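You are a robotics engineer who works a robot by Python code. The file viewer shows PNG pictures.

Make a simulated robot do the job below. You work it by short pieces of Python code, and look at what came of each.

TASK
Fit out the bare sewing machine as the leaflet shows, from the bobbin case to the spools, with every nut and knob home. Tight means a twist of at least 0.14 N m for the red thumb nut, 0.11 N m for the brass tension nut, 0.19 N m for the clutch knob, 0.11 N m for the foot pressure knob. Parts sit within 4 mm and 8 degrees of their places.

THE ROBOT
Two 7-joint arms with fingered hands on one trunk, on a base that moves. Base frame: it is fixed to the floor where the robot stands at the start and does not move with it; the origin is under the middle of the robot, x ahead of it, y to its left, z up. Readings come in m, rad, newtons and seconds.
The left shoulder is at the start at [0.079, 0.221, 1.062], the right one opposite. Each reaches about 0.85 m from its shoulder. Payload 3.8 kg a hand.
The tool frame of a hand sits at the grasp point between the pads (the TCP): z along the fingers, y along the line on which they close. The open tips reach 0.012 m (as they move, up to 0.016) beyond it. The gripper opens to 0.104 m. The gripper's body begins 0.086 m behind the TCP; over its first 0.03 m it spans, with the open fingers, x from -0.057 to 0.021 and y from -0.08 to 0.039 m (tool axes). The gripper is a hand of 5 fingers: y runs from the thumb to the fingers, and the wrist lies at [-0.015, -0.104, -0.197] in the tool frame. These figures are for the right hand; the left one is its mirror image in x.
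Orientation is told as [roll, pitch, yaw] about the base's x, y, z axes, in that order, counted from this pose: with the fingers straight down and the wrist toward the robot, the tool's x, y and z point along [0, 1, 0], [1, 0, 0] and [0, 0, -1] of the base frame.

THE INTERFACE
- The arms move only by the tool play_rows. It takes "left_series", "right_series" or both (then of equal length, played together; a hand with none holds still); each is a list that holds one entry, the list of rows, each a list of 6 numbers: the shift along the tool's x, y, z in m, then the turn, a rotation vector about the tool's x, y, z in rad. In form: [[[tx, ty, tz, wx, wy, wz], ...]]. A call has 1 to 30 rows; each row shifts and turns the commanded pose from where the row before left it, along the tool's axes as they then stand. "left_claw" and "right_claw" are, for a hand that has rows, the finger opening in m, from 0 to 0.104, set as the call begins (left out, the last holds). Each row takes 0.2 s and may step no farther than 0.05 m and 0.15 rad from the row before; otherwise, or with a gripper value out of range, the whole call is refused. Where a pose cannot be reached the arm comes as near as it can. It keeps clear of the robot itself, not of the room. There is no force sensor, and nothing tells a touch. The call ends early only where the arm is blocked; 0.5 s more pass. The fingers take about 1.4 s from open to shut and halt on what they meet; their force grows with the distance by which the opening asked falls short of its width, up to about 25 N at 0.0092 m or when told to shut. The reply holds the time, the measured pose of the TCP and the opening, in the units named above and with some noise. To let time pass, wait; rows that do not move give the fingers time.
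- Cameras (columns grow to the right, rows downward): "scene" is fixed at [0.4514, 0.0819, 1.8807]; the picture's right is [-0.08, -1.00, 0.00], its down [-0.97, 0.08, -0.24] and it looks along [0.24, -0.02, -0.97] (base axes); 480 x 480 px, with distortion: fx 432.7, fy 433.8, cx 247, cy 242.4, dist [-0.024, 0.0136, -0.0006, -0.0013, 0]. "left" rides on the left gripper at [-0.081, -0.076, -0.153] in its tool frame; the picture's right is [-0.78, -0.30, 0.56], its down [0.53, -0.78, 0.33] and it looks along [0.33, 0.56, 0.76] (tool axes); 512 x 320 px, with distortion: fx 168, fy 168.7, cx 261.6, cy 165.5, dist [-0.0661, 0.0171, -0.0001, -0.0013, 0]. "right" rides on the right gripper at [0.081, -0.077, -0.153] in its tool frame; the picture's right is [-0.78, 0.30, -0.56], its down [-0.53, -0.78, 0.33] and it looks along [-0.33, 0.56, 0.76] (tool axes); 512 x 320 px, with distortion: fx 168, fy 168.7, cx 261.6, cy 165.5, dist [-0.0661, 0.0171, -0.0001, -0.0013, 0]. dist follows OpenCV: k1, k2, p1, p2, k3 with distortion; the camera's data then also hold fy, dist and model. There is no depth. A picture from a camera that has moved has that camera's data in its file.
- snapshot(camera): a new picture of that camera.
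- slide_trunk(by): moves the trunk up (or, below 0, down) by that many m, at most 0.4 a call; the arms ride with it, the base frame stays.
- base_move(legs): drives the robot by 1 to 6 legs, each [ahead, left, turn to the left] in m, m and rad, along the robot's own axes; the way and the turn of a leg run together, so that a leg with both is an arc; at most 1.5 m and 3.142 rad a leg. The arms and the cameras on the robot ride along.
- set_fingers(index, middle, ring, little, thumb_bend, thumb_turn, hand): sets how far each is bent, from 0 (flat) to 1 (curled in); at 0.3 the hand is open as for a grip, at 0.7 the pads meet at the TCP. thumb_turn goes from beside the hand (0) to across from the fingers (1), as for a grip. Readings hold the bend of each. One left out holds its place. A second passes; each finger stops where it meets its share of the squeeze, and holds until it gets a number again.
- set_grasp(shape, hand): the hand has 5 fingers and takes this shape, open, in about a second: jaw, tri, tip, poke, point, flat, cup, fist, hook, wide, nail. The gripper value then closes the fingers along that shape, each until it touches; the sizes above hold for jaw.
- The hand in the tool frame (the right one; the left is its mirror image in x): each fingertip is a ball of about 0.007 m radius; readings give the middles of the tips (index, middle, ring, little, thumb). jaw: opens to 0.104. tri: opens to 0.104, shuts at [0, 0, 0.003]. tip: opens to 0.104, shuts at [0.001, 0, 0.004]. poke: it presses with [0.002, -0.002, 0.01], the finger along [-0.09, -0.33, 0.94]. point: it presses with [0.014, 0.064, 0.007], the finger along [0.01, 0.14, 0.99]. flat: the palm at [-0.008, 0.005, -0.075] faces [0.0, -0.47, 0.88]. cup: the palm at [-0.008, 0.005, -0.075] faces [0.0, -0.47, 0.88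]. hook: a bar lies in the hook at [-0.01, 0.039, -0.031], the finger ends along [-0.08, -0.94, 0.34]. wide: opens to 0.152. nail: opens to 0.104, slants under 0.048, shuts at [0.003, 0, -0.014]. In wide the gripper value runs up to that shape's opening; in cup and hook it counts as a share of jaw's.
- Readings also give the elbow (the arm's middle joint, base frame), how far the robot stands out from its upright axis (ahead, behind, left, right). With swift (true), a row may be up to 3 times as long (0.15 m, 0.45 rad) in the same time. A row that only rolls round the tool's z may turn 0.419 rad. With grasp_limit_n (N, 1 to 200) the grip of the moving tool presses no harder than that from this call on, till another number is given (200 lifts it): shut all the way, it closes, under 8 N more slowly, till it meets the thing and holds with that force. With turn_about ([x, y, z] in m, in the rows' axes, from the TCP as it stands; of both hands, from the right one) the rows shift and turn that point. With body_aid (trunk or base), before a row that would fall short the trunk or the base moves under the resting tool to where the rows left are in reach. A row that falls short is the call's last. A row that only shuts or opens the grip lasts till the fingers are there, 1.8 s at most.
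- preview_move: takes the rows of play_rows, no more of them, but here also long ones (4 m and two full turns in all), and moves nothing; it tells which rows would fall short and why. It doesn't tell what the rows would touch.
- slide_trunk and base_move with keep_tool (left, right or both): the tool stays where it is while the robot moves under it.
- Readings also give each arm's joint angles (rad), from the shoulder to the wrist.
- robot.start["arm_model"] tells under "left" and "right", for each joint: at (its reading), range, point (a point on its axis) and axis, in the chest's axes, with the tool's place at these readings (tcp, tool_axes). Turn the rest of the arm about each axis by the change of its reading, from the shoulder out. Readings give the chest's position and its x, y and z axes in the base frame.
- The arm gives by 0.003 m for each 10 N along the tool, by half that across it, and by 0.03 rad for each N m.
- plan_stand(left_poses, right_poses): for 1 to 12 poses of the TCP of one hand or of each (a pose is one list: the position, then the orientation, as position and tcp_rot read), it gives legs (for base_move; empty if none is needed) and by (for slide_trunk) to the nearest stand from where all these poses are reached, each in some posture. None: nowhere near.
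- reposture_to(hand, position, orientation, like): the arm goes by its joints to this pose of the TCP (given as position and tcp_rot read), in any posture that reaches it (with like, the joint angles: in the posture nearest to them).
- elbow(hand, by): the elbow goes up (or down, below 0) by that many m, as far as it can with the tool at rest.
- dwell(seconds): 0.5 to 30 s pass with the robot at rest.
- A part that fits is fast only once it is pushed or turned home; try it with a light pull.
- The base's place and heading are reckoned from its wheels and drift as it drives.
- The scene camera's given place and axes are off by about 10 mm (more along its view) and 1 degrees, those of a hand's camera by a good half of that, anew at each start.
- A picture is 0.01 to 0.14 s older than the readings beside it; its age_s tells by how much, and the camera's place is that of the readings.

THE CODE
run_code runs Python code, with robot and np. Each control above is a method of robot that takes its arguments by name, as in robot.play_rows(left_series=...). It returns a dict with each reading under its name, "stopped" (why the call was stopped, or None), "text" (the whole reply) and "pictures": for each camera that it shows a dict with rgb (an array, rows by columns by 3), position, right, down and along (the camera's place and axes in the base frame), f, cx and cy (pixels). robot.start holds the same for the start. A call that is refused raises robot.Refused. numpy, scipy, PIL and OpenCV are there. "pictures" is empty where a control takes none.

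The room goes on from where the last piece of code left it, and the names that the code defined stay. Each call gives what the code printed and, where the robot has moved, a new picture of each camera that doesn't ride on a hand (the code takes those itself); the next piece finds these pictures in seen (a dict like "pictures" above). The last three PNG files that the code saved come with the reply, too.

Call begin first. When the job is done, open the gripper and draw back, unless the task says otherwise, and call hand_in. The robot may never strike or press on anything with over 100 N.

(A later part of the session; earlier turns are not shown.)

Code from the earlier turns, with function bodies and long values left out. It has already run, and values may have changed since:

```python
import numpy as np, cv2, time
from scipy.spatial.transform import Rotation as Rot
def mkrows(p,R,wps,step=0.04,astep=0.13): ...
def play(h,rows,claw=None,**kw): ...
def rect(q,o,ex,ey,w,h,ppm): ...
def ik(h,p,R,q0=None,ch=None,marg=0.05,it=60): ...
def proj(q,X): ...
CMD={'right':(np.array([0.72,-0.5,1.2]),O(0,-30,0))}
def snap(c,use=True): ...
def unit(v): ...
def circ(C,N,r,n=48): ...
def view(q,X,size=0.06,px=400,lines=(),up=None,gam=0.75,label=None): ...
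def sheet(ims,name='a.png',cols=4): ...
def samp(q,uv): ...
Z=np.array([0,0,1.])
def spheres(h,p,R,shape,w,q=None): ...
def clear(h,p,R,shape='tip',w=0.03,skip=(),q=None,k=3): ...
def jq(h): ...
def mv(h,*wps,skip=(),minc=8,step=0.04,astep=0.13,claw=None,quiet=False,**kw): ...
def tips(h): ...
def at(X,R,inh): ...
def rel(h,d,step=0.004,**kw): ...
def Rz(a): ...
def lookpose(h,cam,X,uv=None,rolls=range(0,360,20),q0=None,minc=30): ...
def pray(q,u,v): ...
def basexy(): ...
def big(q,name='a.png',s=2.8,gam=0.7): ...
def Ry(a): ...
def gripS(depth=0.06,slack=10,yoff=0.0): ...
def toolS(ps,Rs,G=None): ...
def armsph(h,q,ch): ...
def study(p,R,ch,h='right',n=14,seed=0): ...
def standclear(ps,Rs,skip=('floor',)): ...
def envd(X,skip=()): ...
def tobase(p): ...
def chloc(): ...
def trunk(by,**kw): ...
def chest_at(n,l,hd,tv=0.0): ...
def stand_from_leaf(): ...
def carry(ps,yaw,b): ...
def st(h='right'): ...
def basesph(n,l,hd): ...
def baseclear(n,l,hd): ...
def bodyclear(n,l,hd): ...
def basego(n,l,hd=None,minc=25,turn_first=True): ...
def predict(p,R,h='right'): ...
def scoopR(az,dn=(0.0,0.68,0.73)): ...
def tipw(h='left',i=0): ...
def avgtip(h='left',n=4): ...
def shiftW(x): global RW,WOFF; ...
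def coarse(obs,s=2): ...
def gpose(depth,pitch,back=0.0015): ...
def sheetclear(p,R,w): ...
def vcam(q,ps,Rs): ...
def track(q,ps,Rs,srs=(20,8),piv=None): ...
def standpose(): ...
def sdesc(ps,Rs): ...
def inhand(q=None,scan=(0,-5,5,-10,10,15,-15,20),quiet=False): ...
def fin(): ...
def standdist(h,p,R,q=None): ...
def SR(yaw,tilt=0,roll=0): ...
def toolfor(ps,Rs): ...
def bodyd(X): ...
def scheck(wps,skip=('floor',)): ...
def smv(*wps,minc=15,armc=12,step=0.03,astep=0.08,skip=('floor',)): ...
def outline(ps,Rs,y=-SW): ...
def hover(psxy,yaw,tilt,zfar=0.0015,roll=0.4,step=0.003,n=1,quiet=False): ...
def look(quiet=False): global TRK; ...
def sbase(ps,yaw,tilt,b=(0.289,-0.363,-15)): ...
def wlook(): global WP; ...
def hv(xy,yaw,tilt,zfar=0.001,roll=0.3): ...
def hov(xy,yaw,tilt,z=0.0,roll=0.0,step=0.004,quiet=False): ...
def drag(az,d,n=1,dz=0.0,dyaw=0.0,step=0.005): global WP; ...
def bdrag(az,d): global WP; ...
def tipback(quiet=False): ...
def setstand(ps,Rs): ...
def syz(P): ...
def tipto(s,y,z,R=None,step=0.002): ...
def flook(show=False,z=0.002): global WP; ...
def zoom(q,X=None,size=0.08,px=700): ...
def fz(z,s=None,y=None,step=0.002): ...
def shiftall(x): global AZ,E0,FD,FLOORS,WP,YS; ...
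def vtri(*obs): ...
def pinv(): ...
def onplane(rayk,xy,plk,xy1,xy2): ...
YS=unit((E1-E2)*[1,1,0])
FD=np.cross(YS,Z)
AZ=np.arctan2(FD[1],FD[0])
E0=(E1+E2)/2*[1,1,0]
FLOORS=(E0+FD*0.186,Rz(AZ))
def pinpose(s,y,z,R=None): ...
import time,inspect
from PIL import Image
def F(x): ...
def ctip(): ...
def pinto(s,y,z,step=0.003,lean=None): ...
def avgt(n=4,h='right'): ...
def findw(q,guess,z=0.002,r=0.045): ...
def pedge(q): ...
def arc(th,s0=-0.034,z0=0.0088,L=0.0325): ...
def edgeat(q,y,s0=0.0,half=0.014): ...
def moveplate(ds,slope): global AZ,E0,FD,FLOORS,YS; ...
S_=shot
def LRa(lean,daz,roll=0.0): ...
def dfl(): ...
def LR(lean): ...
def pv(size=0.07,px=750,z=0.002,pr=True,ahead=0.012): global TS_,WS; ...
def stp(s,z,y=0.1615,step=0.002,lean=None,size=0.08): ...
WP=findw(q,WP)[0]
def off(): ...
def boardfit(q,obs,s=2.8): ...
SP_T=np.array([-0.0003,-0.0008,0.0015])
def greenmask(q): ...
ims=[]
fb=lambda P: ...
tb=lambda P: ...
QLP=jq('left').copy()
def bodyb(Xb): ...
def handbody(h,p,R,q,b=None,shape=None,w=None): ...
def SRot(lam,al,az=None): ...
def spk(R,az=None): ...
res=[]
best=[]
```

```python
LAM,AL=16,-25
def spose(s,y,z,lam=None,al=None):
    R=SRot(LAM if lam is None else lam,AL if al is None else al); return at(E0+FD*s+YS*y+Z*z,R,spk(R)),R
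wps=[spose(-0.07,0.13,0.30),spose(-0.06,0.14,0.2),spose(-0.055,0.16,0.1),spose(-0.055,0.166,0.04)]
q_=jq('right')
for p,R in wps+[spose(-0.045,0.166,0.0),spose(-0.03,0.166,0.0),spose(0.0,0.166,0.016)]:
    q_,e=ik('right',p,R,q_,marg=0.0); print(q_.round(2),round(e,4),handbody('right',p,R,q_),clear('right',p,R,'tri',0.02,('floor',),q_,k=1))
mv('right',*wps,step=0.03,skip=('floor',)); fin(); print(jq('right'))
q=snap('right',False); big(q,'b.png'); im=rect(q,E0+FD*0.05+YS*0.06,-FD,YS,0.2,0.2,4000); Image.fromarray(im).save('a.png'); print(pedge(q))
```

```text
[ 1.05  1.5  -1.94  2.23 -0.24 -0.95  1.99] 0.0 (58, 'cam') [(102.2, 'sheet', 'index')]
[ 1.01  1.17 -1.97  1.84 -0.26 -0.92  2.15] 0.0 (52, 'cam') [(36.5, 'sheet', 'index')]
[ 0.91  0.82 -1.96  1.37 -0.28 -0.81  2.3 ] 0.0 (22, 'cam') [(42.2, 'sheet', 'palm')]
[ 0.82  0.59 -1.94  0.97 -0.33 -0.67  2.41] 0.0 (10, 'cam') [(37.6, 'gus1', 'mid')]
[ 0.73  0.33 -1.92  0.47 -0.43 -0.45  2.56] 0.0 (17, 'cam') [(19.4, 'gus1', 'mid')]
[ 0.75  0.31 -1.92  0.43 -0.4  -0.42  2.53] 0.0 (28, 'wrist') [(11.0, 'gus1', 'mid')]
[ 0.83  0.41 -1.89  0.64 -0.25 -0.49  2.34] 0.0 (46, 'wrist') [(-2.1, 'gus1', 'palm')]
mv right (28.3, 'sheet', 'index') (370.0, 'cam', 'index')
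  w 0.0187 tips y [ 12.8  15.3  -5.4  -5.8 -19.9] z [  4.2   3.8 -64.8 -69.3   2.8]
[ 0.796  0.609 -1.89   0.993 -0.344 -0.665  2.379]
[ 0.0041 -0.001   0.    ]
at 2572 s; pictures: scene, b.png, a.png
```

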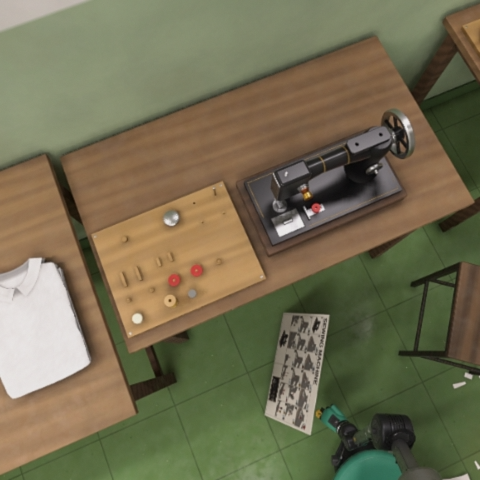

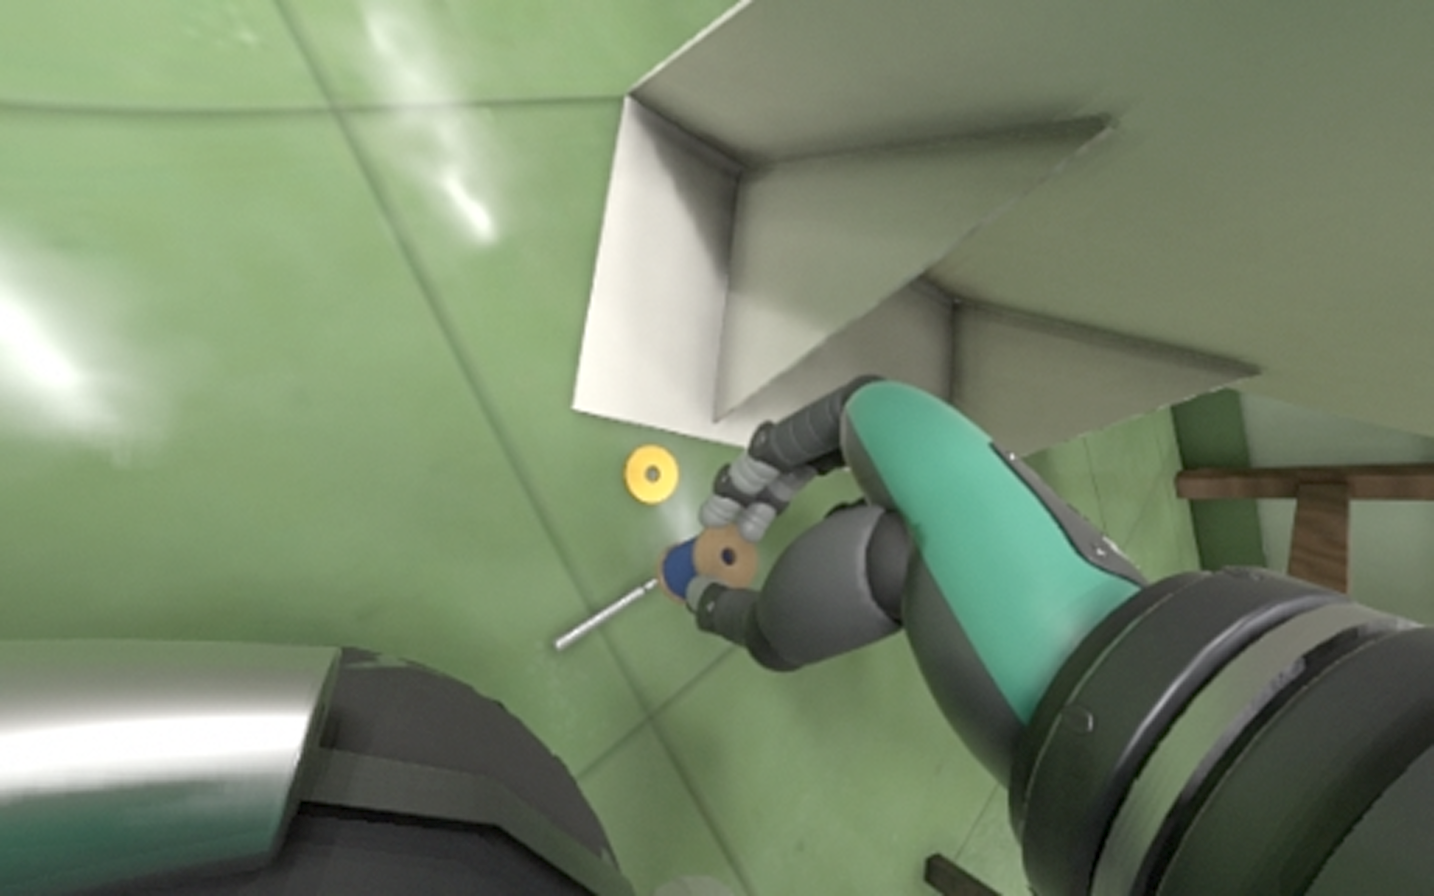

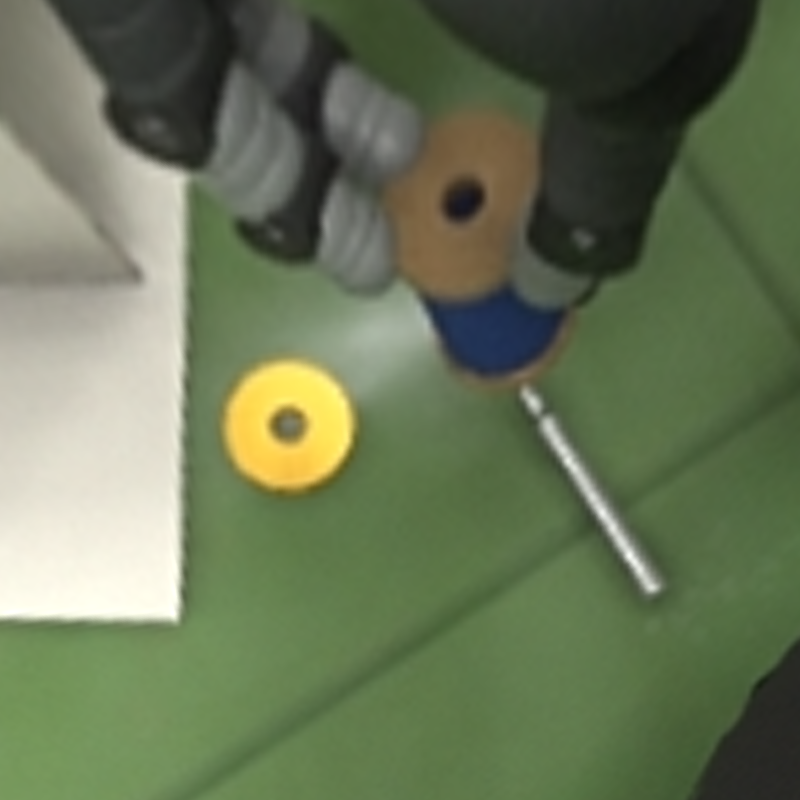

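```python
def rr(q,u,v,s=2.8): return pray(q,(u+0.5)/s-0.5,(v+0.5)/s-0.5)[1]
q2=S_(1202); a=np.arccos(rr(q2,690,225)@rr(q2,640,65)); Xh=np.array([0.0324,-0.2326,0.1879]); print('old',a,np.linalg.norm(Xh-q2['position']),a*np.linalg.norm(Xh-q2['position']))
d1_,d2_=rr(q,250,645),rr(q,200,872); a=np.arccos(d1_@d2_); print('now',a)
print('cam',tb(q['position']))
for D in (0.024,0.028,0.032):
    dist=D/2/np.sin(a/2); print(D,dist,tb(q['position']+unit(d1_+d2_)*dist))
qc=q; rel('right',FD*0.02+Z*0.005,step=0.01); q=snap('right',False); big(q,'b.png'); print(tb(q['position']))
```

```text
old 0.2559356100268322 0.09215662275019142 0.02358616146158288
now 0.26646133036555697
cam [ 0.2529 -0.1964  0.2456]
0.024 0.09033636858008046 [ 0.2174 -0.1849  0.1634]
0.028 0.10539243001009387 [ 0.2114 -0.183   0.1497]
0.032 0.12044849144010727 [ 0.2055 -0.1811  0.136 ]
[ 0.2735 -0.1945  0.2501]
at 2574 s; pictures: scene, b.png
```

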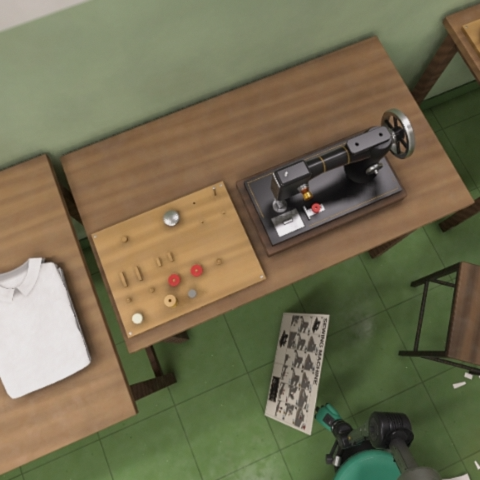

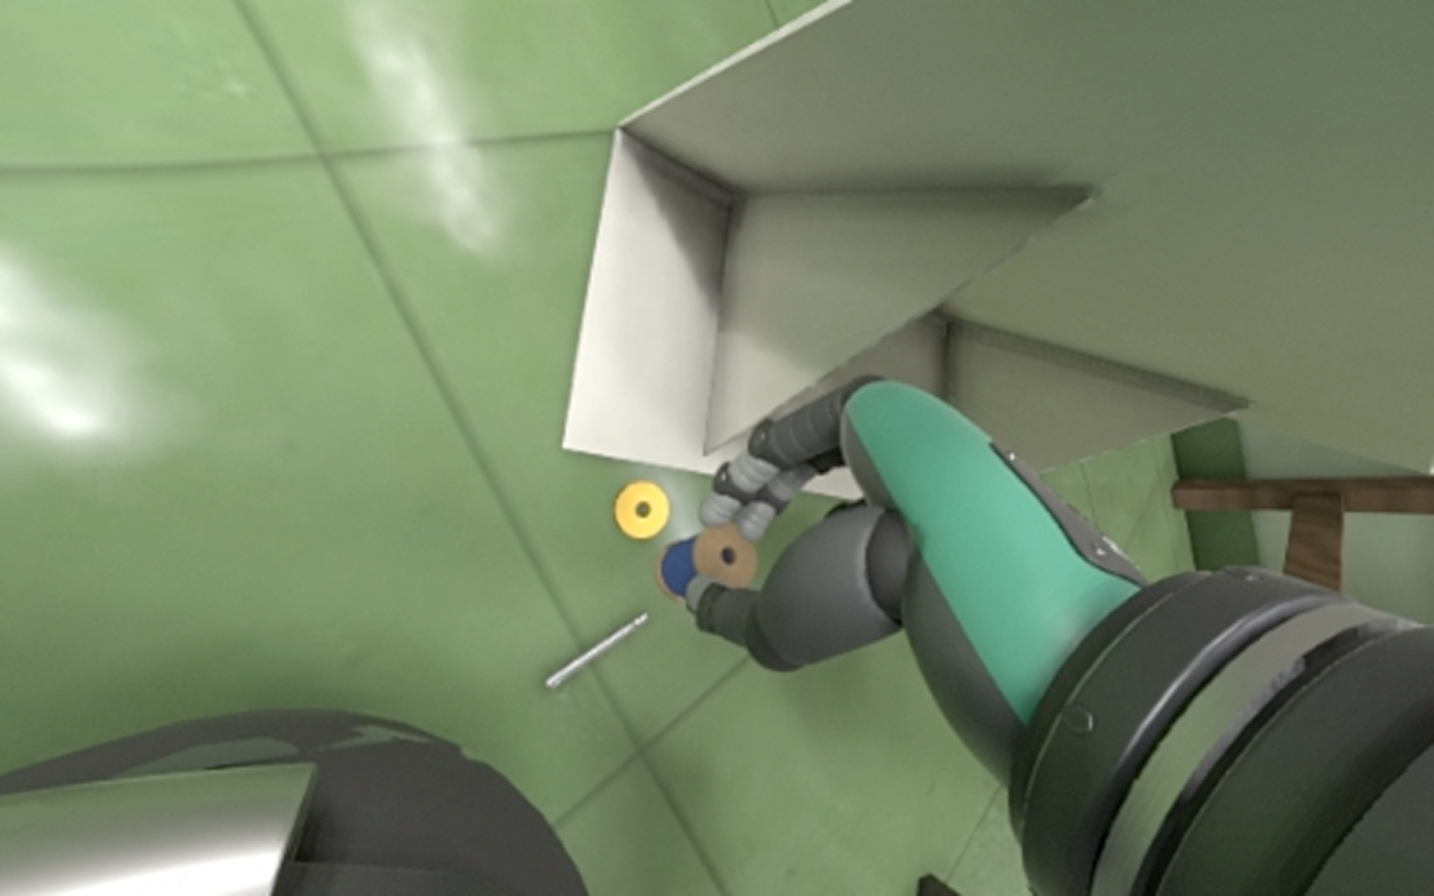

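```python
moveplate(0.0041-0.014*0.19,0.014); E0=E0+YS*0.004; FLOORS=(FLOORS[0]+YS*0.004,FLOORS[1]); setstand(*FLOORS)
WP=findw(q,WP)[0]; print(syz(WP),pedge(q))
SPA=np.array([0,0,1.])
def spl(q): T=q['vp']+q['vR']@SP_T; a=q['vR']@SPA; return [circ(T,a,0.0143),circ(T,a,0.0035),circ(T+a*0.036,a,0.0143),circ(T+a*0.04,a,0.0143)]
def sto(s,y,z,step=0.002,lam=None,al=None):
    p,R=spose(s,y,z,lam,al); r=play('right',mkrows(*CMD['right'],[(p,R)],step,0.03)); CMD['right']=(p,R); return r
def sv(size=0.08,px=500,lines=True):
    global WS,TS_
    q=snap('right',False); K=q['vp']+q['vR']@spk(q['vR']); f=findw(q,WP); e=pedge(q); WS=None if f is None else syz(f[0])-e*[1,0,0]; TS_=syz(K)-e*[1,0,0]
    c=syz(CMD['right'][0]+CMD['right'][1]@spk(CMD['right'][1])); T=tips('right')[[0,1,4]]
    print(q['id'],'edge pt',(TS_*1e3).round(1),'cmd',(c*1e3).round(1),'washer',None if f is None else ((WS[:2]*1e3).round(1),round(float(f[1])*1e3,1)),'plate %.1f'%(e[0]*1e3),'y',(T[:,1]*1e3).round(1),'z',(T[:,2]*1e3).round(1),'q4 %.2f'%jq('right')[3])
    ims.append(view(q,K+Z*0.01,size,px,spl(q) if lines else (),up=-YS,gam=0.7)); return q
ims=[]; yw_=syz(WP)[1]
sto(-0.046,yw_,0.02,0.008); sv(px=750); sto(-0.046,yw_,0.006,0.004); sv(px=750); sheet(ims,'a.png',2)
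```

```text
[-0.0264  0.1639  0.002 ] [ 0.0004 -0.001   0.    ]
1257 edge pt [-47.7 163.7  21. ] cmd [-46.  163.9  20. ] washer (array([-26.2, 164.2]), 2.4) plate 0.1 y [ 13.4  15.3 -19.9] z [4.6 3.8 2.8] q4 0.81
1258 edge pt [-48.  164.4   8.3] cmd [-46.  163.9   6. ] washer (array([-25.6, 163.9]), 2.4) plate -0.9 y [ 13.4  15.3 -19.9] z [4.6 3.8 2.8] q4 0.63
at 2576 s; pictures: scene, a.png
```

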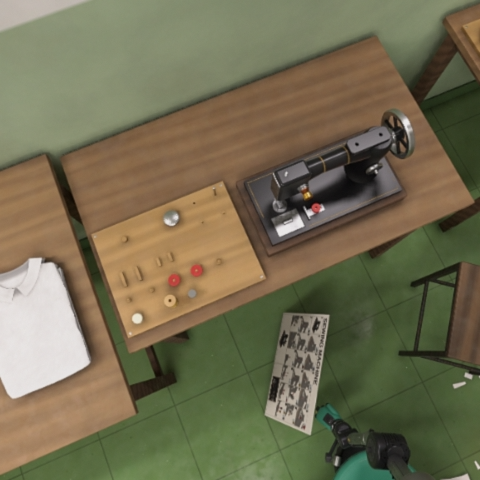

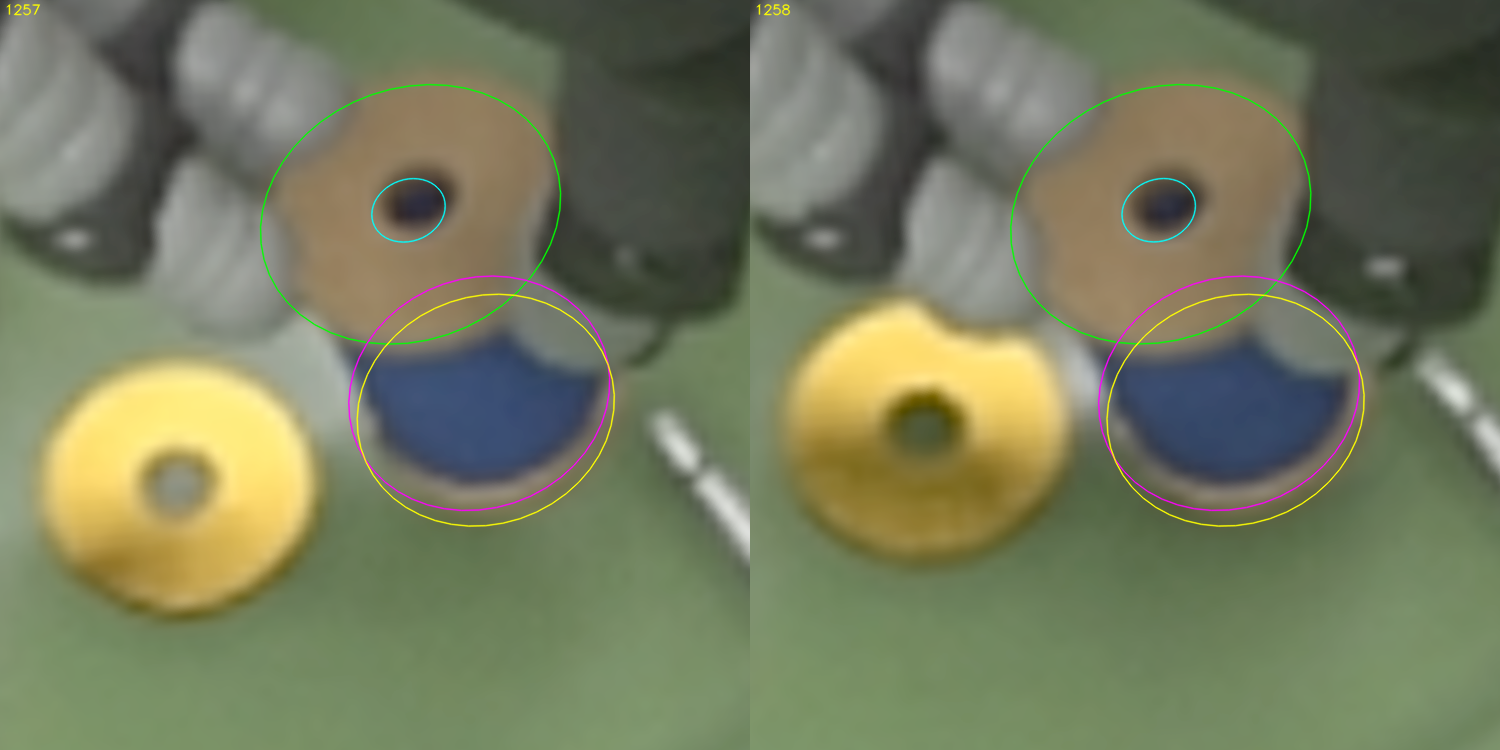

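```python
ims=[]; w0=WS[0]
for zc in (0.002,0.001,0.0,-0.001,-0.002):
    sto(-0.044,yw_,zc,0.002); sto(-0.036,yw_,zc,0.002); sv()
    if WS[0]-w0>0.0012: break
    sto(-0.044,yw_,zc,0.003)
sheet(ims,'a.png',3)
```

```text
1259 edge pt [-37.6 164.3   4.2] cmd [-36.  163.9   2. ] washer (array([-25.5, 164.6]), 2.1) plate -0.9 y [ 13.4  15.3 -19.9] z [4.6 3.8 2.8] q4 0.56
1260 edge pt [-38.5 163.3   3.8] cmd [-36.  163.9   1. ] washer (array([-23.9, 163.3]), 2.3) plate -0.9 y [ 13.4  15.3 -19.9] z [4.6 3.8 2.8] q4 0.54
at 2581 s; pictures: scene, a.png
```

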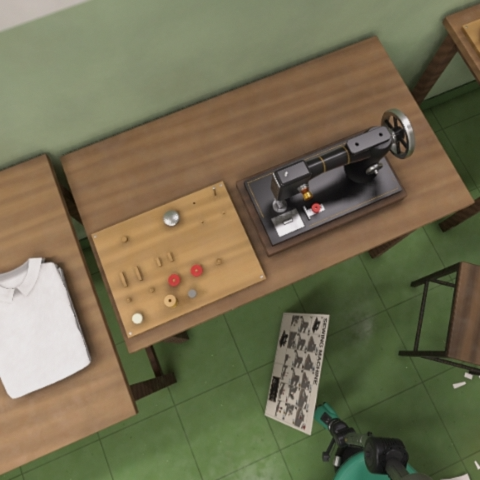

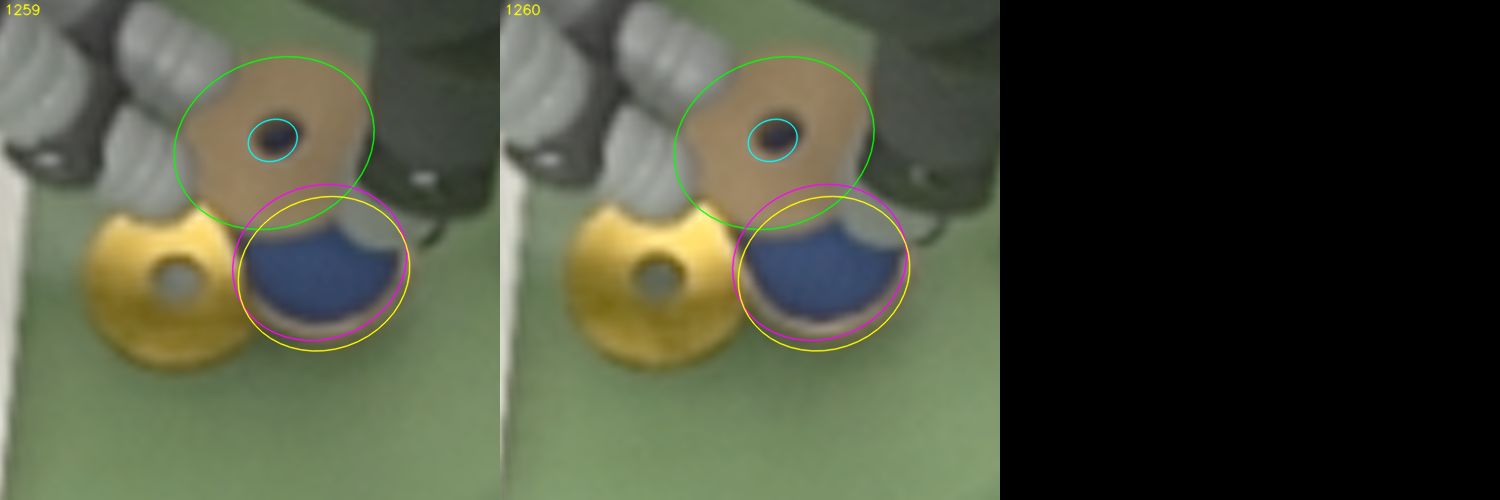

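```python
ims=[]; zc=0.0
sto(-0.037,yw_,zc,0.001)
for s in (-0.031,-0.027,-0.025,-0.023,-0.021):
    sto(s,yw_,zc,0.0015); q=sv(lines=False)
    if pedge(q)[0]>0.0004: break
sheet(ims,'a.png',3)
```

```text
1261 edge pt [-33.8 162.7   1.8] cmd [-31.  163.9   0. ] washer (array([-19.3, 162.7]), 2.1) plate -0.1 y [ 13.4  15.3 -19.9] z [4.6 3.8 2.8] q4 0.51
1262 edge pt [-29.3 163.9   2.1] cmd [-27.  163.9   0. ] washer (array([-15.5, 164.3]), 1.9) plate -0.1 y [ 13.4  15.3 -19.9] z [4.6 3.8 2.8] q4 0.50
1263 edge pt [-27.  164.1   1.2] cmd [-25.  163.9   0. ] washer (array([-14.9, 164.4]), 1.9) plate 0.4 y [ 13.4  14.9 -19.1] z [4.6 4.3 2.8] q4 0.48
1264 edge pt [-24.4 164.3   1.1] cmd [-23.  163.9   0. ] washer (array([-15.2, 165.3]), 1.9) plate 0.1 y [ 13.4  14.9 -19.1] z [4.6 4.3 2.8] q4 0.47
1265 edge pt [-22.6 164.3   1.6] cmd [-21.  163.9   0. ] washer (array([-15.6, 165. ]), 1.9) plate 0.1 y [ 13.4  14.9 -18.9] z [4.6 4.3 2.5] q4 0.47
at 2586 s; pictures: scene, a.png
```

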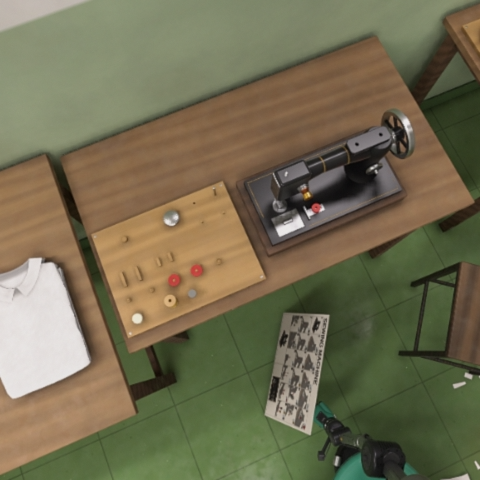

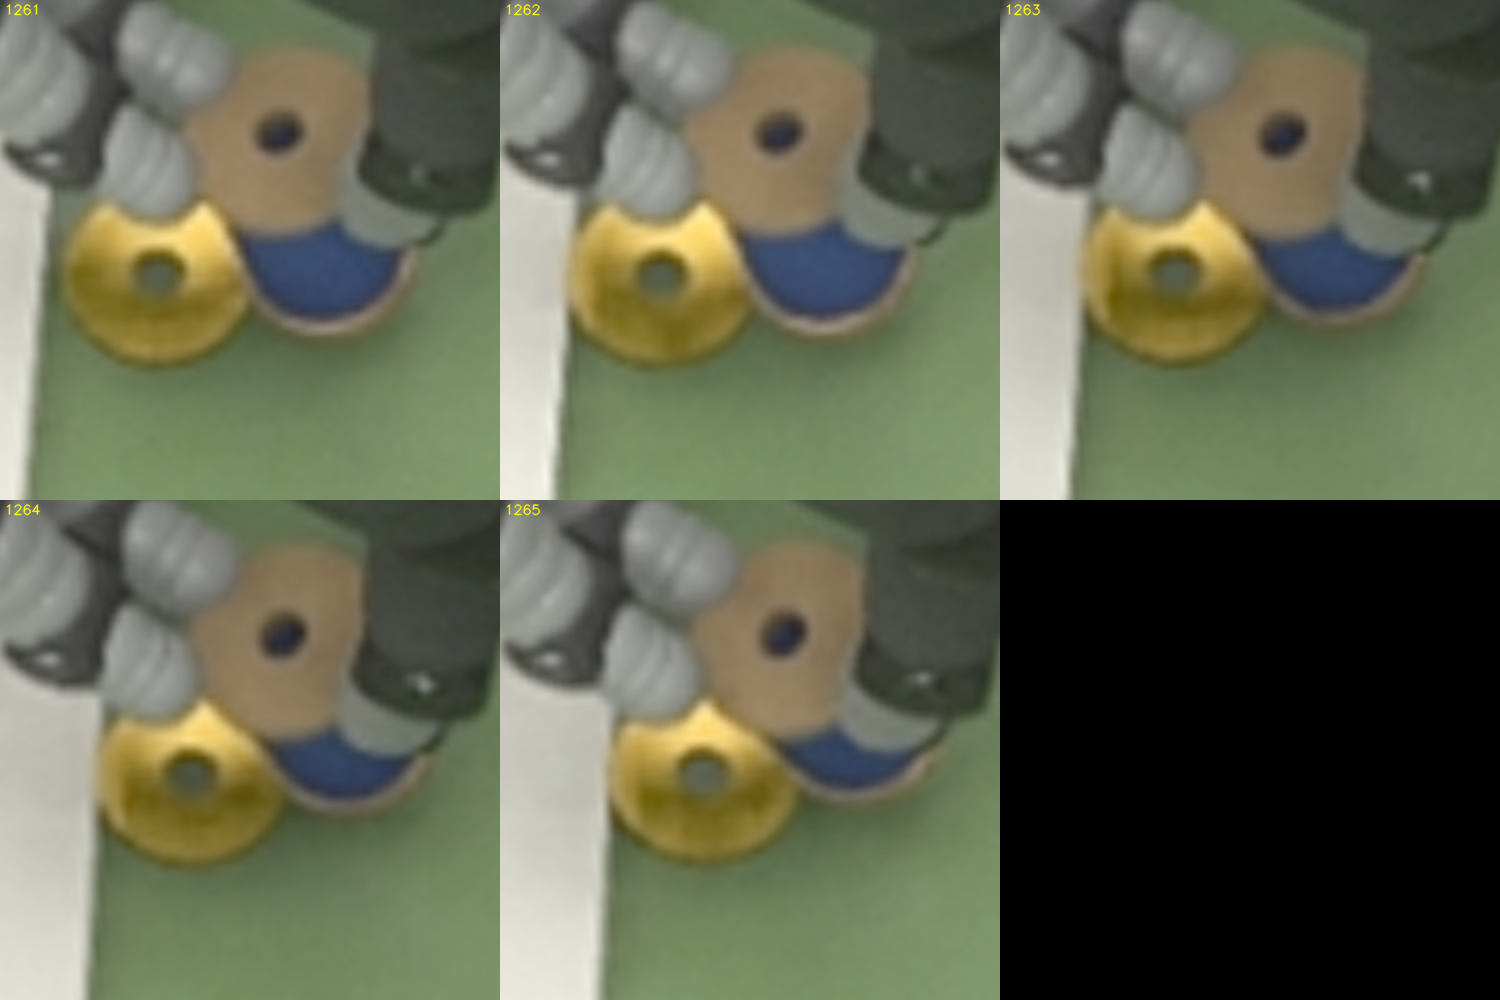

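```python
ims=[]
sto(-0.0205,yw_,0.003,0.0015); sv(lines=False); sto(-0.0195,yw_,0.008,0.0025); sv(lines=False)
sheet(ims,'a.png',2)
```

```text
1266 edge pt [-22.2 163.8   4.3] cmd [-20.5 163.9   3. ] washer (array([-15.3, 163.7]), 2.0) plate 0.6 y [ 13.4  14.9 -19.2] z [4.6 4.3 3.2] q4 0.53
1267 edge pt [-20.9 162.7  11.2] cmd [-19.5 163.9   8. ] washer (array([-15.5, 161.5]), 2.1) plate -0.6 y [ 13.4  14.9 -19.2] z [4.6 4.3 3.2] q4 0.61
at 2588 s; pictures: scene, a.png
```

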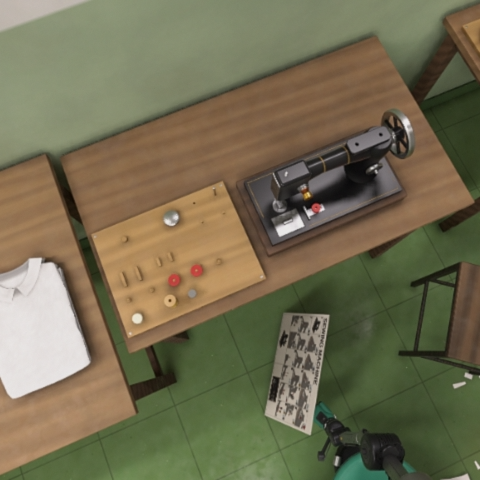

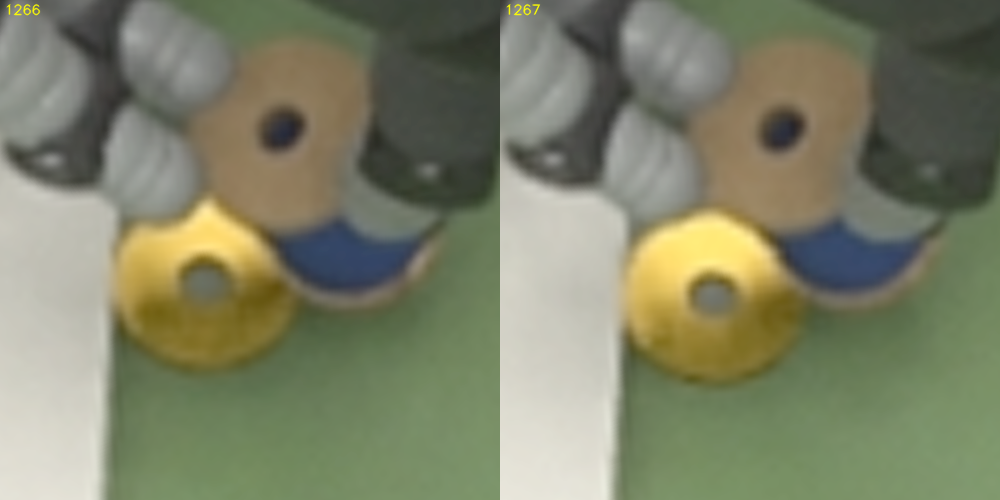

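```python
def spoolfit(q,x0=None):
    "top centre and axis of the spool in the tool frame"
    R,p=q['vR'],q['vp']; im=q['rgb'].astype(np.float32)+2
    g=np.mgrid[-0.007:0.007:0.00025,-0.007:0.007:0.00025].reshape(2,-1).T; P=np.c_[g+[-0.0003,-0.0008],np.full(len(g),0.0015)]
    v=samp(q,proj(q,p+P@R.T)).mean(-1); w=np.clip(np.percentile(v,50)*0.7-v,0,None); T=(P*w[:,None]).sum(0)/w.sum()
    best=None; th=np.radians(np.arange(-75,31,5)); u=np.c_[np.cos(th),np.sin(th),0*th]
    for ax in np.arange(-0.4,0.41,0.01):
        for ay in np.arange(-0.4,0.5,0.01):
            a=unit([ax,ay,1]); uu=u-(u@a)[:,None]*a; uu/=np.linalg.norm(uu,axis=1)[:,None]; C=T+a*0.036
            vi=samp(q,proj(q,p+(C+uu*0.0112)@R.T)); vo=samp(q,proj(q,p+(C+uu*0.0138)@R.T)); f=lambda v:np.clip((v[:,2]-v[:,0])/(v[:,2]+v[:,0]+5),-0.1,0.3)
            sc=(f(vi)-f(vo)).sum()
            if best is None or sc>best[0]: best=(sc,a)
    a=best[1]; d=R@a; print('  spool top',(T*1e3).round(1),'axis',a.round(3),'trailing %.1f side %.1f'%(np.degrees(np.arcsin(-d@FD)),np.degrees(np.arcsin(d@YS))),'sc %.1f'%best[0]); return T,a
t0=time.time(); ims=[]
for i in (1251,1258,1262,1265,1267):
    q=S_(i); SP_T,SPA=spoolfit(q); ims.append(view(q,q['vp']+q['vR']@[0,0,0.025],0.06,500,spl(q),up=-YS,gam=0.7))
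sheet(ims,'a.png',3); print(time.time()-t0)
```

```text
spool top [ 0.4 -2.2  1.5] axis [-0.03  0.01  1.  ] trailing 1.2 side -1.5 sc 8.7
  spool top [-1.2 -1.5  1.5] axis [-0.03   0.02   0.999] trailing 15.8 side -1.9 sc 8.6
  spool top [-1.5 -1.4  1.5] axis [-0.05   0.     0.999] trailing 17.3 side -2.4 sc 8.7
  spool top [-1.6 -2.2  1.5] axis [-0.224 -0.039  0.974] trailing 23.3 side -10.6 sc 7.9
  spool top [-2.2 -1.5  1.5] axis [-0.186 -0.059  0.981] trailing 23.5 side -8.2 sc 8.6
8.031176090240479
at 2588 s; pictures: a.png
```

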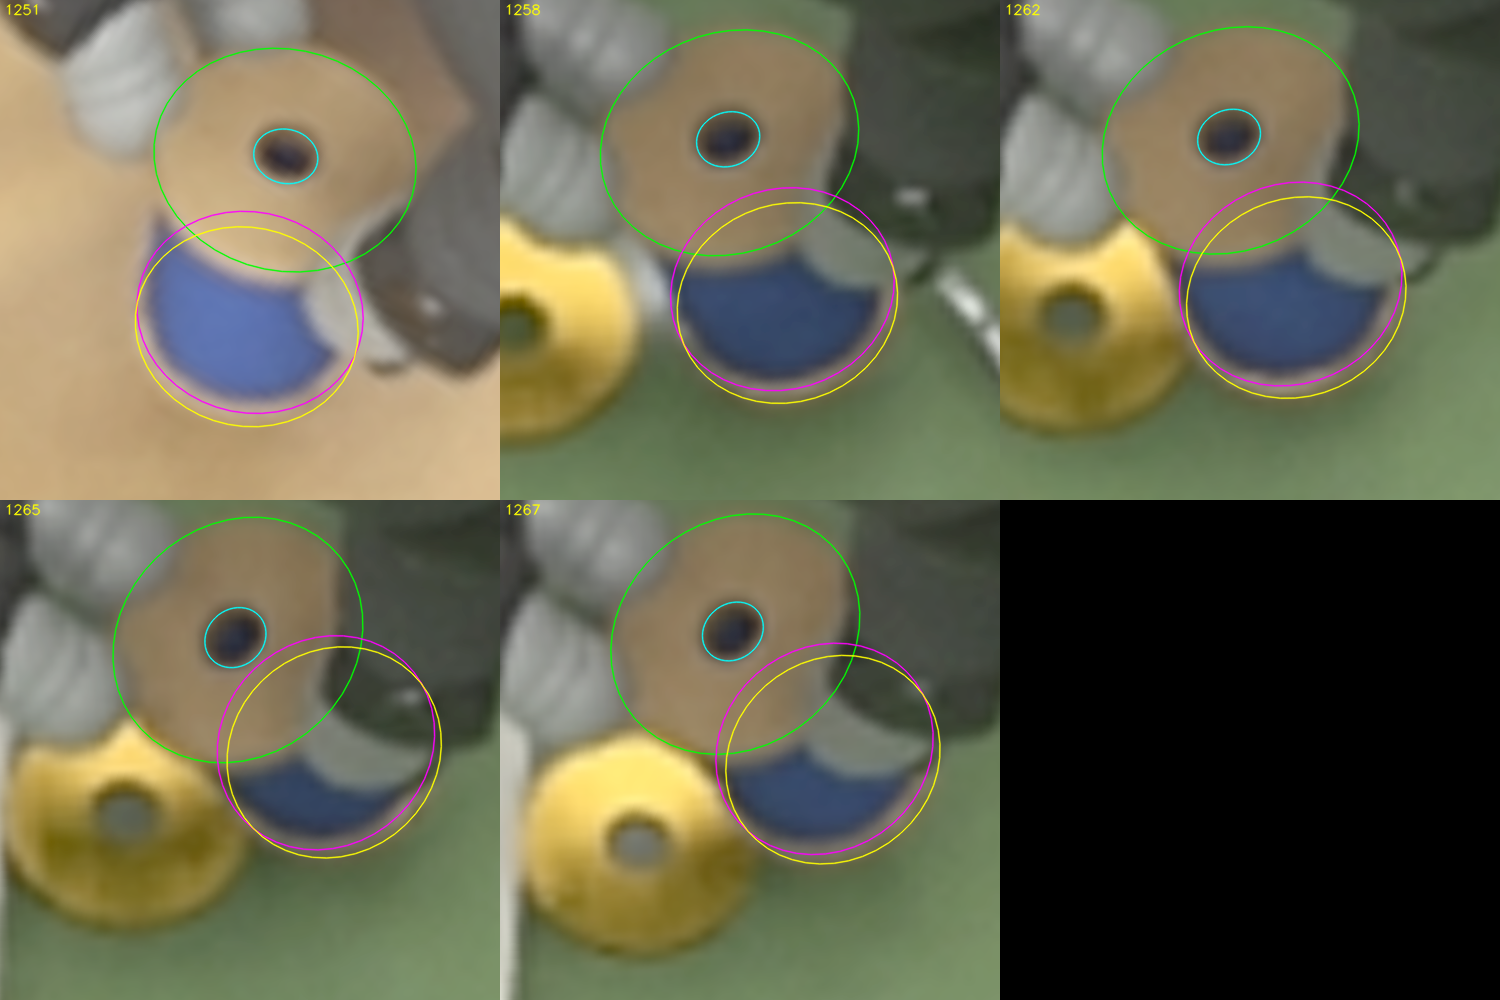

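```python
def spk(R,az=None):
    az=AZ if az is None else az; f=R.T@np.array([np.cos(az),np.sin(az),0]); return SP_T+SPA*0.040+unit(f-SPA*(f@SPA))*0.0130
def slow(p,R):
    a=R@SPA; u=-Z-a*(-Z@a); return p+R@(SP_T+SPA*0.04)+(unit(u)*0.013 if np.linalg.norm(u)>0.01 else 0)
for lam,al in ((19,-12),(19,-5),(21,-5),(22,0)):
    R=SRot(lam,al)
    for s in (-0.042,-0.03,0.0):
        p=at(E0+FD*(s-0.013)+YS*yw_+Z*(0.040 if s<-0.01 else 0.055),R,SP_T); q_,e=ik('right',p,R,jq('right'),marg=0.0); print(lam,al,s,q_.round(2),round(e,4),handbody('right',p,R,q_),clear('right',p,R,'tri',0.02,('floor',),q_,k=1))
print(syz(slow(*CMD['right'])),syz(CMD['right'][0]+CMD['right'][1]@spk(CMD['right'][1])))
```

```text
19 -12 -0.042 [ 0.74  0.33 -1.93  0.43 -0.7  -0.3   2.66] 0.0001 (9, 'cam') [(25.2, 'gus1', 'mid')]
19 -12 -0.03 [ 0.75  0.31 -1.92  0.39 -0.7  -0.27  2.65] 0.0001 (18, 'cam') [(17.5, 'gus1', 'palm')]
19 -12 0.0 [ 0.85  0.41 -1.95  0.6  -0.4  -0.32  2.36] 0.0 (42, 'cam') [(-5.7, 'gus1', 'palm')]
19 -5 -0.042 [ 0.73  0.33 -1.91  0.37 -1.1  -0.25  2.93] 0.0001 (5, 'cam') [(24.6, 'gus1', 'palm')]
19 -5 -0.03 [ 0.73  0.3  -1.89  0.32 -1.18 -0.22  3.  ] 0.0002 (14, 'cam') [(13.1, 'gus1', 'palm')]
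19 -5 0.0 [ 0.83  0.42 -1.91  0.57 -0.68 -0.24  2.5 ] 0.0 (38, 'cam') [(-11.2, 'gus1', 'palm')]
21 -5 -0.042 [ 0.73  0.33 -1.86  0.38 -1.05 -0.2   2.83] 0.0002 (10, 'cam') [(21.6, 'gus1', 'palm')]
21 -5 -0.03 [ 0.74  0.3  -1.82  0.32 -1.17 -0.16  2.92] 0.0002 (19, 'cam') [(10.1, 'gus1', 'palm')]
21 -5 0.0 [ 0.85  0.42 -1.93  0.57 -0.53 -0.21  2.37] 0.0002 (43, 'cam') [(-14.2, 'gus1', 'palm')]
22 0 -0.042 [ 0.68  0.36 -1.56  0.39 -1.57 -0.11  3.  ] 0.0023 (11, 'cam') [(16.4, 'gus1', 'palm')]
22 0 -0.03 [ 0.7   0.35 -1.56  0.38 -1.57 -0.09  3.  ] 0.0036 (20, 'cam') [(4.9, 'gus1', 'palm')]
22 0 0.0 [ 0.82  0.42 -1.8   0.53 -0.76 -0.11  2.4 ] 0.0001 (44, 'cam') [(-13.9, 'gus1', 'palm')]
[-0.027   0.1607  0.0086] [-0.0262  0.1559  0.009 ]
at 2588 s; pictures: none, as the robot has not moved
```

```python
ims=[]; LAM,AL=18,-22
R=SRot(LAM,AL); off_=slow(np.zeros(3),R); K=E0+FD*-0.040+YS*(yw_+0.002)
def hto(p,R,step=0.002): r=play('right',mkrows(*CMD['right'],[(p,R)],step,0.03)); CMD['right']=(p,R); return r
hto(K+Z*0.006-off_,R,0.004); hto(K-Z*0.002-off_,R,0.0015); q=sv()
a0=R@SPA; ax_=np.cross(a0,-Z); ang=np.arcsin(np.linalg.norm(ax_)); ax_=unit(ax_); G=CMD['right'][0]+R@(SP_T+SPA*0.002); K0=K-Z*0.002; p0=CMD['right'][0].copy(); print(np.degrees(ang))
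for fr in (0.15,0.3,0.45): hto(p0+(K0+Rot.from_rotvec(ax_*ang*fr).as_matrix()@(G-K0))-G,R,0.0015)
q=sv(); T_,a_=spoolfit(q); sheet(ims,'a.png',2)
```

```text
1268 edge pt [-40.3 161.6   1.2] cmd [-39.2 161.1  -1.6] washer (array([-15.7, 164.4]), 1.6) plate -0.6 y [ 13.5  14.9 -19. ] z [3.9 4.3 3.1] q4 0.46
26.582329066353175
1269 edge pt [-47.2 158.3   0.2] cmd [-47.  158.2  -1.3] washer (array([-15.4, 164.6]), 1.7) plate 0.1 y [ 13.   16.5 -19.1] z [4.2 3.9 3.3] q4 0.48
  spool top [-2.7 -1.6  1.5] axis [-0.08   0.04   0.996] trailing 17.5 side -5.3 sc 8.4
at 2593 s; pictures: scene, a.png
```

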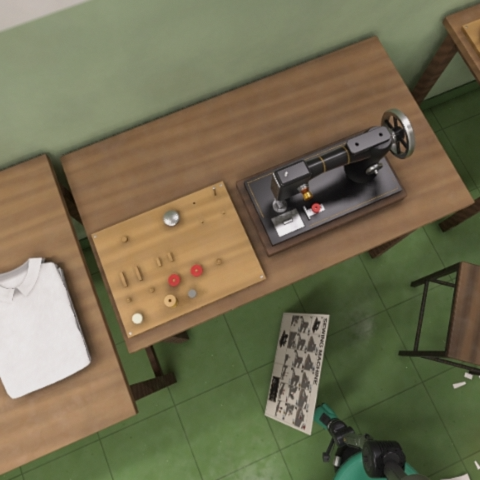

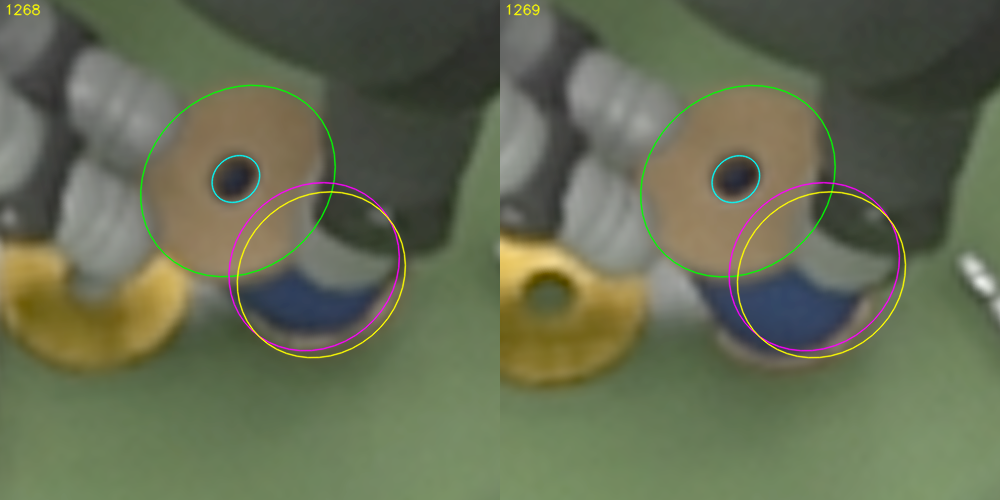

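```python
ims=[]
for frs in ((0.6,0.75),(0.9,1.05)):
    for fr in frs: hto(p0+(K0+Rot.from_rotvec(ax_*ang*fr).as_matrix()@(G-K0))-G,R,0.0015)
    q=sv(lines=False); T_,a_=spoolfit(q)
sheet(ims,'a.png',2); print(handbody('right',*CMD['right'],jq('right')))
```

```text
1270 edge pt [-53.  156.3  -0.5] cmd [-52.2 156.4  -2.1] washer (array([-15.3, 164.3]), 1.9) plate -0.4 y [ 12.7  16.5 -19.1] z [4.4 3.9 3.2] q4 0.48
  spool top [-3.1 -1.5  1.5] axis [-0.03   0.06   0.998] trailing 15.4 side -3.0 sc 8.5
1271 edge pt [-57.6 154.   -1.7] cmd [-57.3 154.6  -3.7] washer (array([-15.2, 163.9]), 2.2) plate -0.1 y [ 12.7  16.5 -19.1] z [4.4 3.9 3.2] q4 0.44
  spool top [-4.7 -1.1  1.5] axis [0.108 0.128 0.986] trailing 8.7 side 2.9 sc 8.7
(19, 'cam')
at 2596 s; pictures: scene, a.png
```

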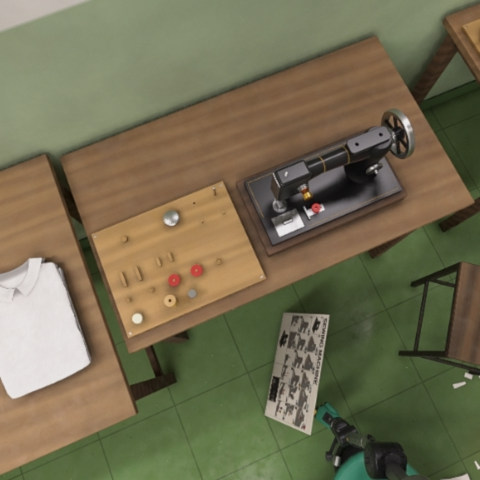

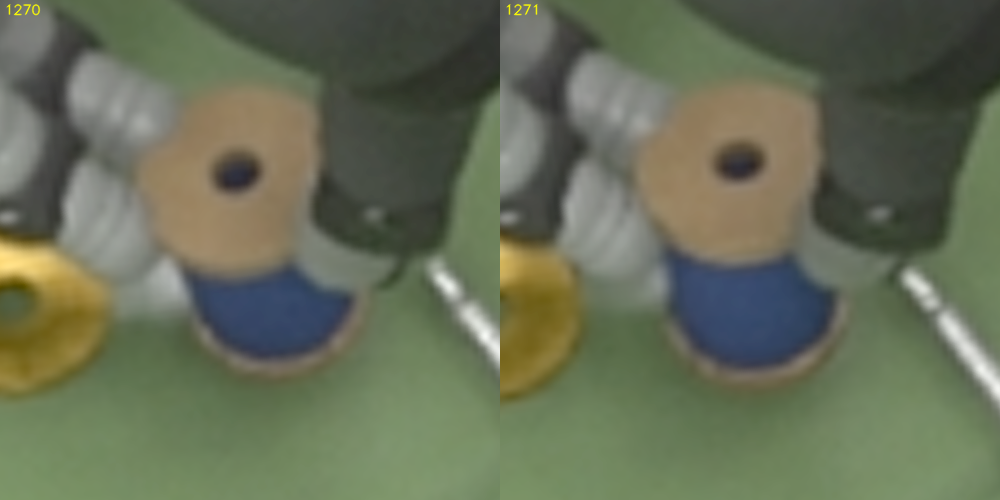

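```python
def spoolfit(q,pr=True):
    R,p=q['vR'],q['vp']; c=R.T@(q['position']-p)
    g=np.mgrid[-0.012:0.007:0.00025,-0.007:0.009:0.00025].reshape(2,-1).T; P=np.c_[g+[-0.0003,-0.0008],np.full(len(g),0.0015)]
    rgb=samp(q,proj(q,p+P@R.T)); v=rgb[:,0]; w=np.clip(np.percentile(v,60)*0.55-v,0,None); i=v.argmin(); w=w*(np.linalg.norm(P-P[i],axis=1)<0.005); H=(P*w[:,None]).sum(0)/w.sum(); d=unit(H-c)
    Tp=np.array(q['tips'])[[0,1,4]]; Gc=np.array([-0.0003,0.5*(Tp[:2,1].mean()+0.0021+Tp[2,1]),0.25*(Tp[0,2]+Tp[1,2])+0.5*Tp[2,2]])
    th=np.radians(np.arange(-75,31,5)); u=np.c_[np.cos(th),np.sin(th),0*th]; f=lambda v:np.clip((v[...,2]-v[...,0])/(v[...,2]+v[...,0]+5),-0.1,0.3)
    A=np.array([unit([ax,ay,1]) for ax in np.arange(-0.35,0.36,0.0125) for ay in np.arange(-0.3,0.5,0.0125)])
    T=np.array([c+d*np.linalg.lstsq(np.c_[d,a],Gc-c,rcond=None)[0][0] for a in A]); uu=u[None]-(A@u.T)[...,None]*A[:,None]; uu/=np.linalg.norm(uu,axis=2)[...,None]; C=(T+A*0.036)[:,None]
    S=lambda r:f(samp(q,proj(q,p+(C+uu*r).reshape(-1,3)@R.T).reshape(len(A),-1,2)))
    sc=(S(0.0112)-S(0.0138)).sum(1); k=sc.argmax(); a=A[k]; dd=R@a
    if pr: print('  spool top',(T[k]*1e3).round(1),'miss %.1f'%(1e3*np.linalg.norm(np.cross(T[k]-Gc,a))),'axis',a.round(3),'trailing %.1f side %.1f'%(np.degrees(np.arcsin(-dd@FD)),np.degrees(np.arcsin(dd@YS))),'sc %.1f'%sc[k],'low z %.1f'%(1e3*((p+R@(T[k]+a*0.04))[2]-0.013*np.sqrt(1-dd[2]**2))))
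    return T[k],a
ims=[]
for i in (1251,1258,1267,1269,1270,1271):
    q=S_(i); SP_T,SPA=spoolfit(q); ims.append(view(q,q['vp']+q['vR']@[0,0,0.02],0.06,500,spl(q),up=-YS,gam=0.7))
sheet(ims,'a.png',3)
```

```text
spool top [-0.7 -1.2  4. ] miss 0.6 axis [-0.025  0.012  1.   ] trailing 0.9 side -1.4 sc 8.7 low z 791.3
  spool top [-0.5 -2.1  0.4] miss 0.4 axis [-0.037  0.025  0.999] trailing 15.7 side -2.4 sc 8.6 low z 9.7
  spool top [-1.3 -2.4 -0. ] miss 2.1 axis [-0.196 -0.049  0.979] trailing 23.2 side -8.9 sc 8.6 low z 13.5
  spool top [-1.3 -2.8 -0.9] miss 2.0 axis [-0.099  0.05   0.994] trailing 17.3 side -6.6 sc 8.5 low z 1.8
  spool top [-1.2 -3.1 -1.7] miss 1.9 axis [-0.05   0.075  0.996] trailing 15.0 side -4.4 sc 8.6 low z 2.0
  spool top [-1.6 -3.8 -3.9] miss 1.6 axis [0.074 0.148 0.986] trailing 8.4 side 0.6 sc 8.7 low z 3.7
at 2596 s; pictures: a.png
```

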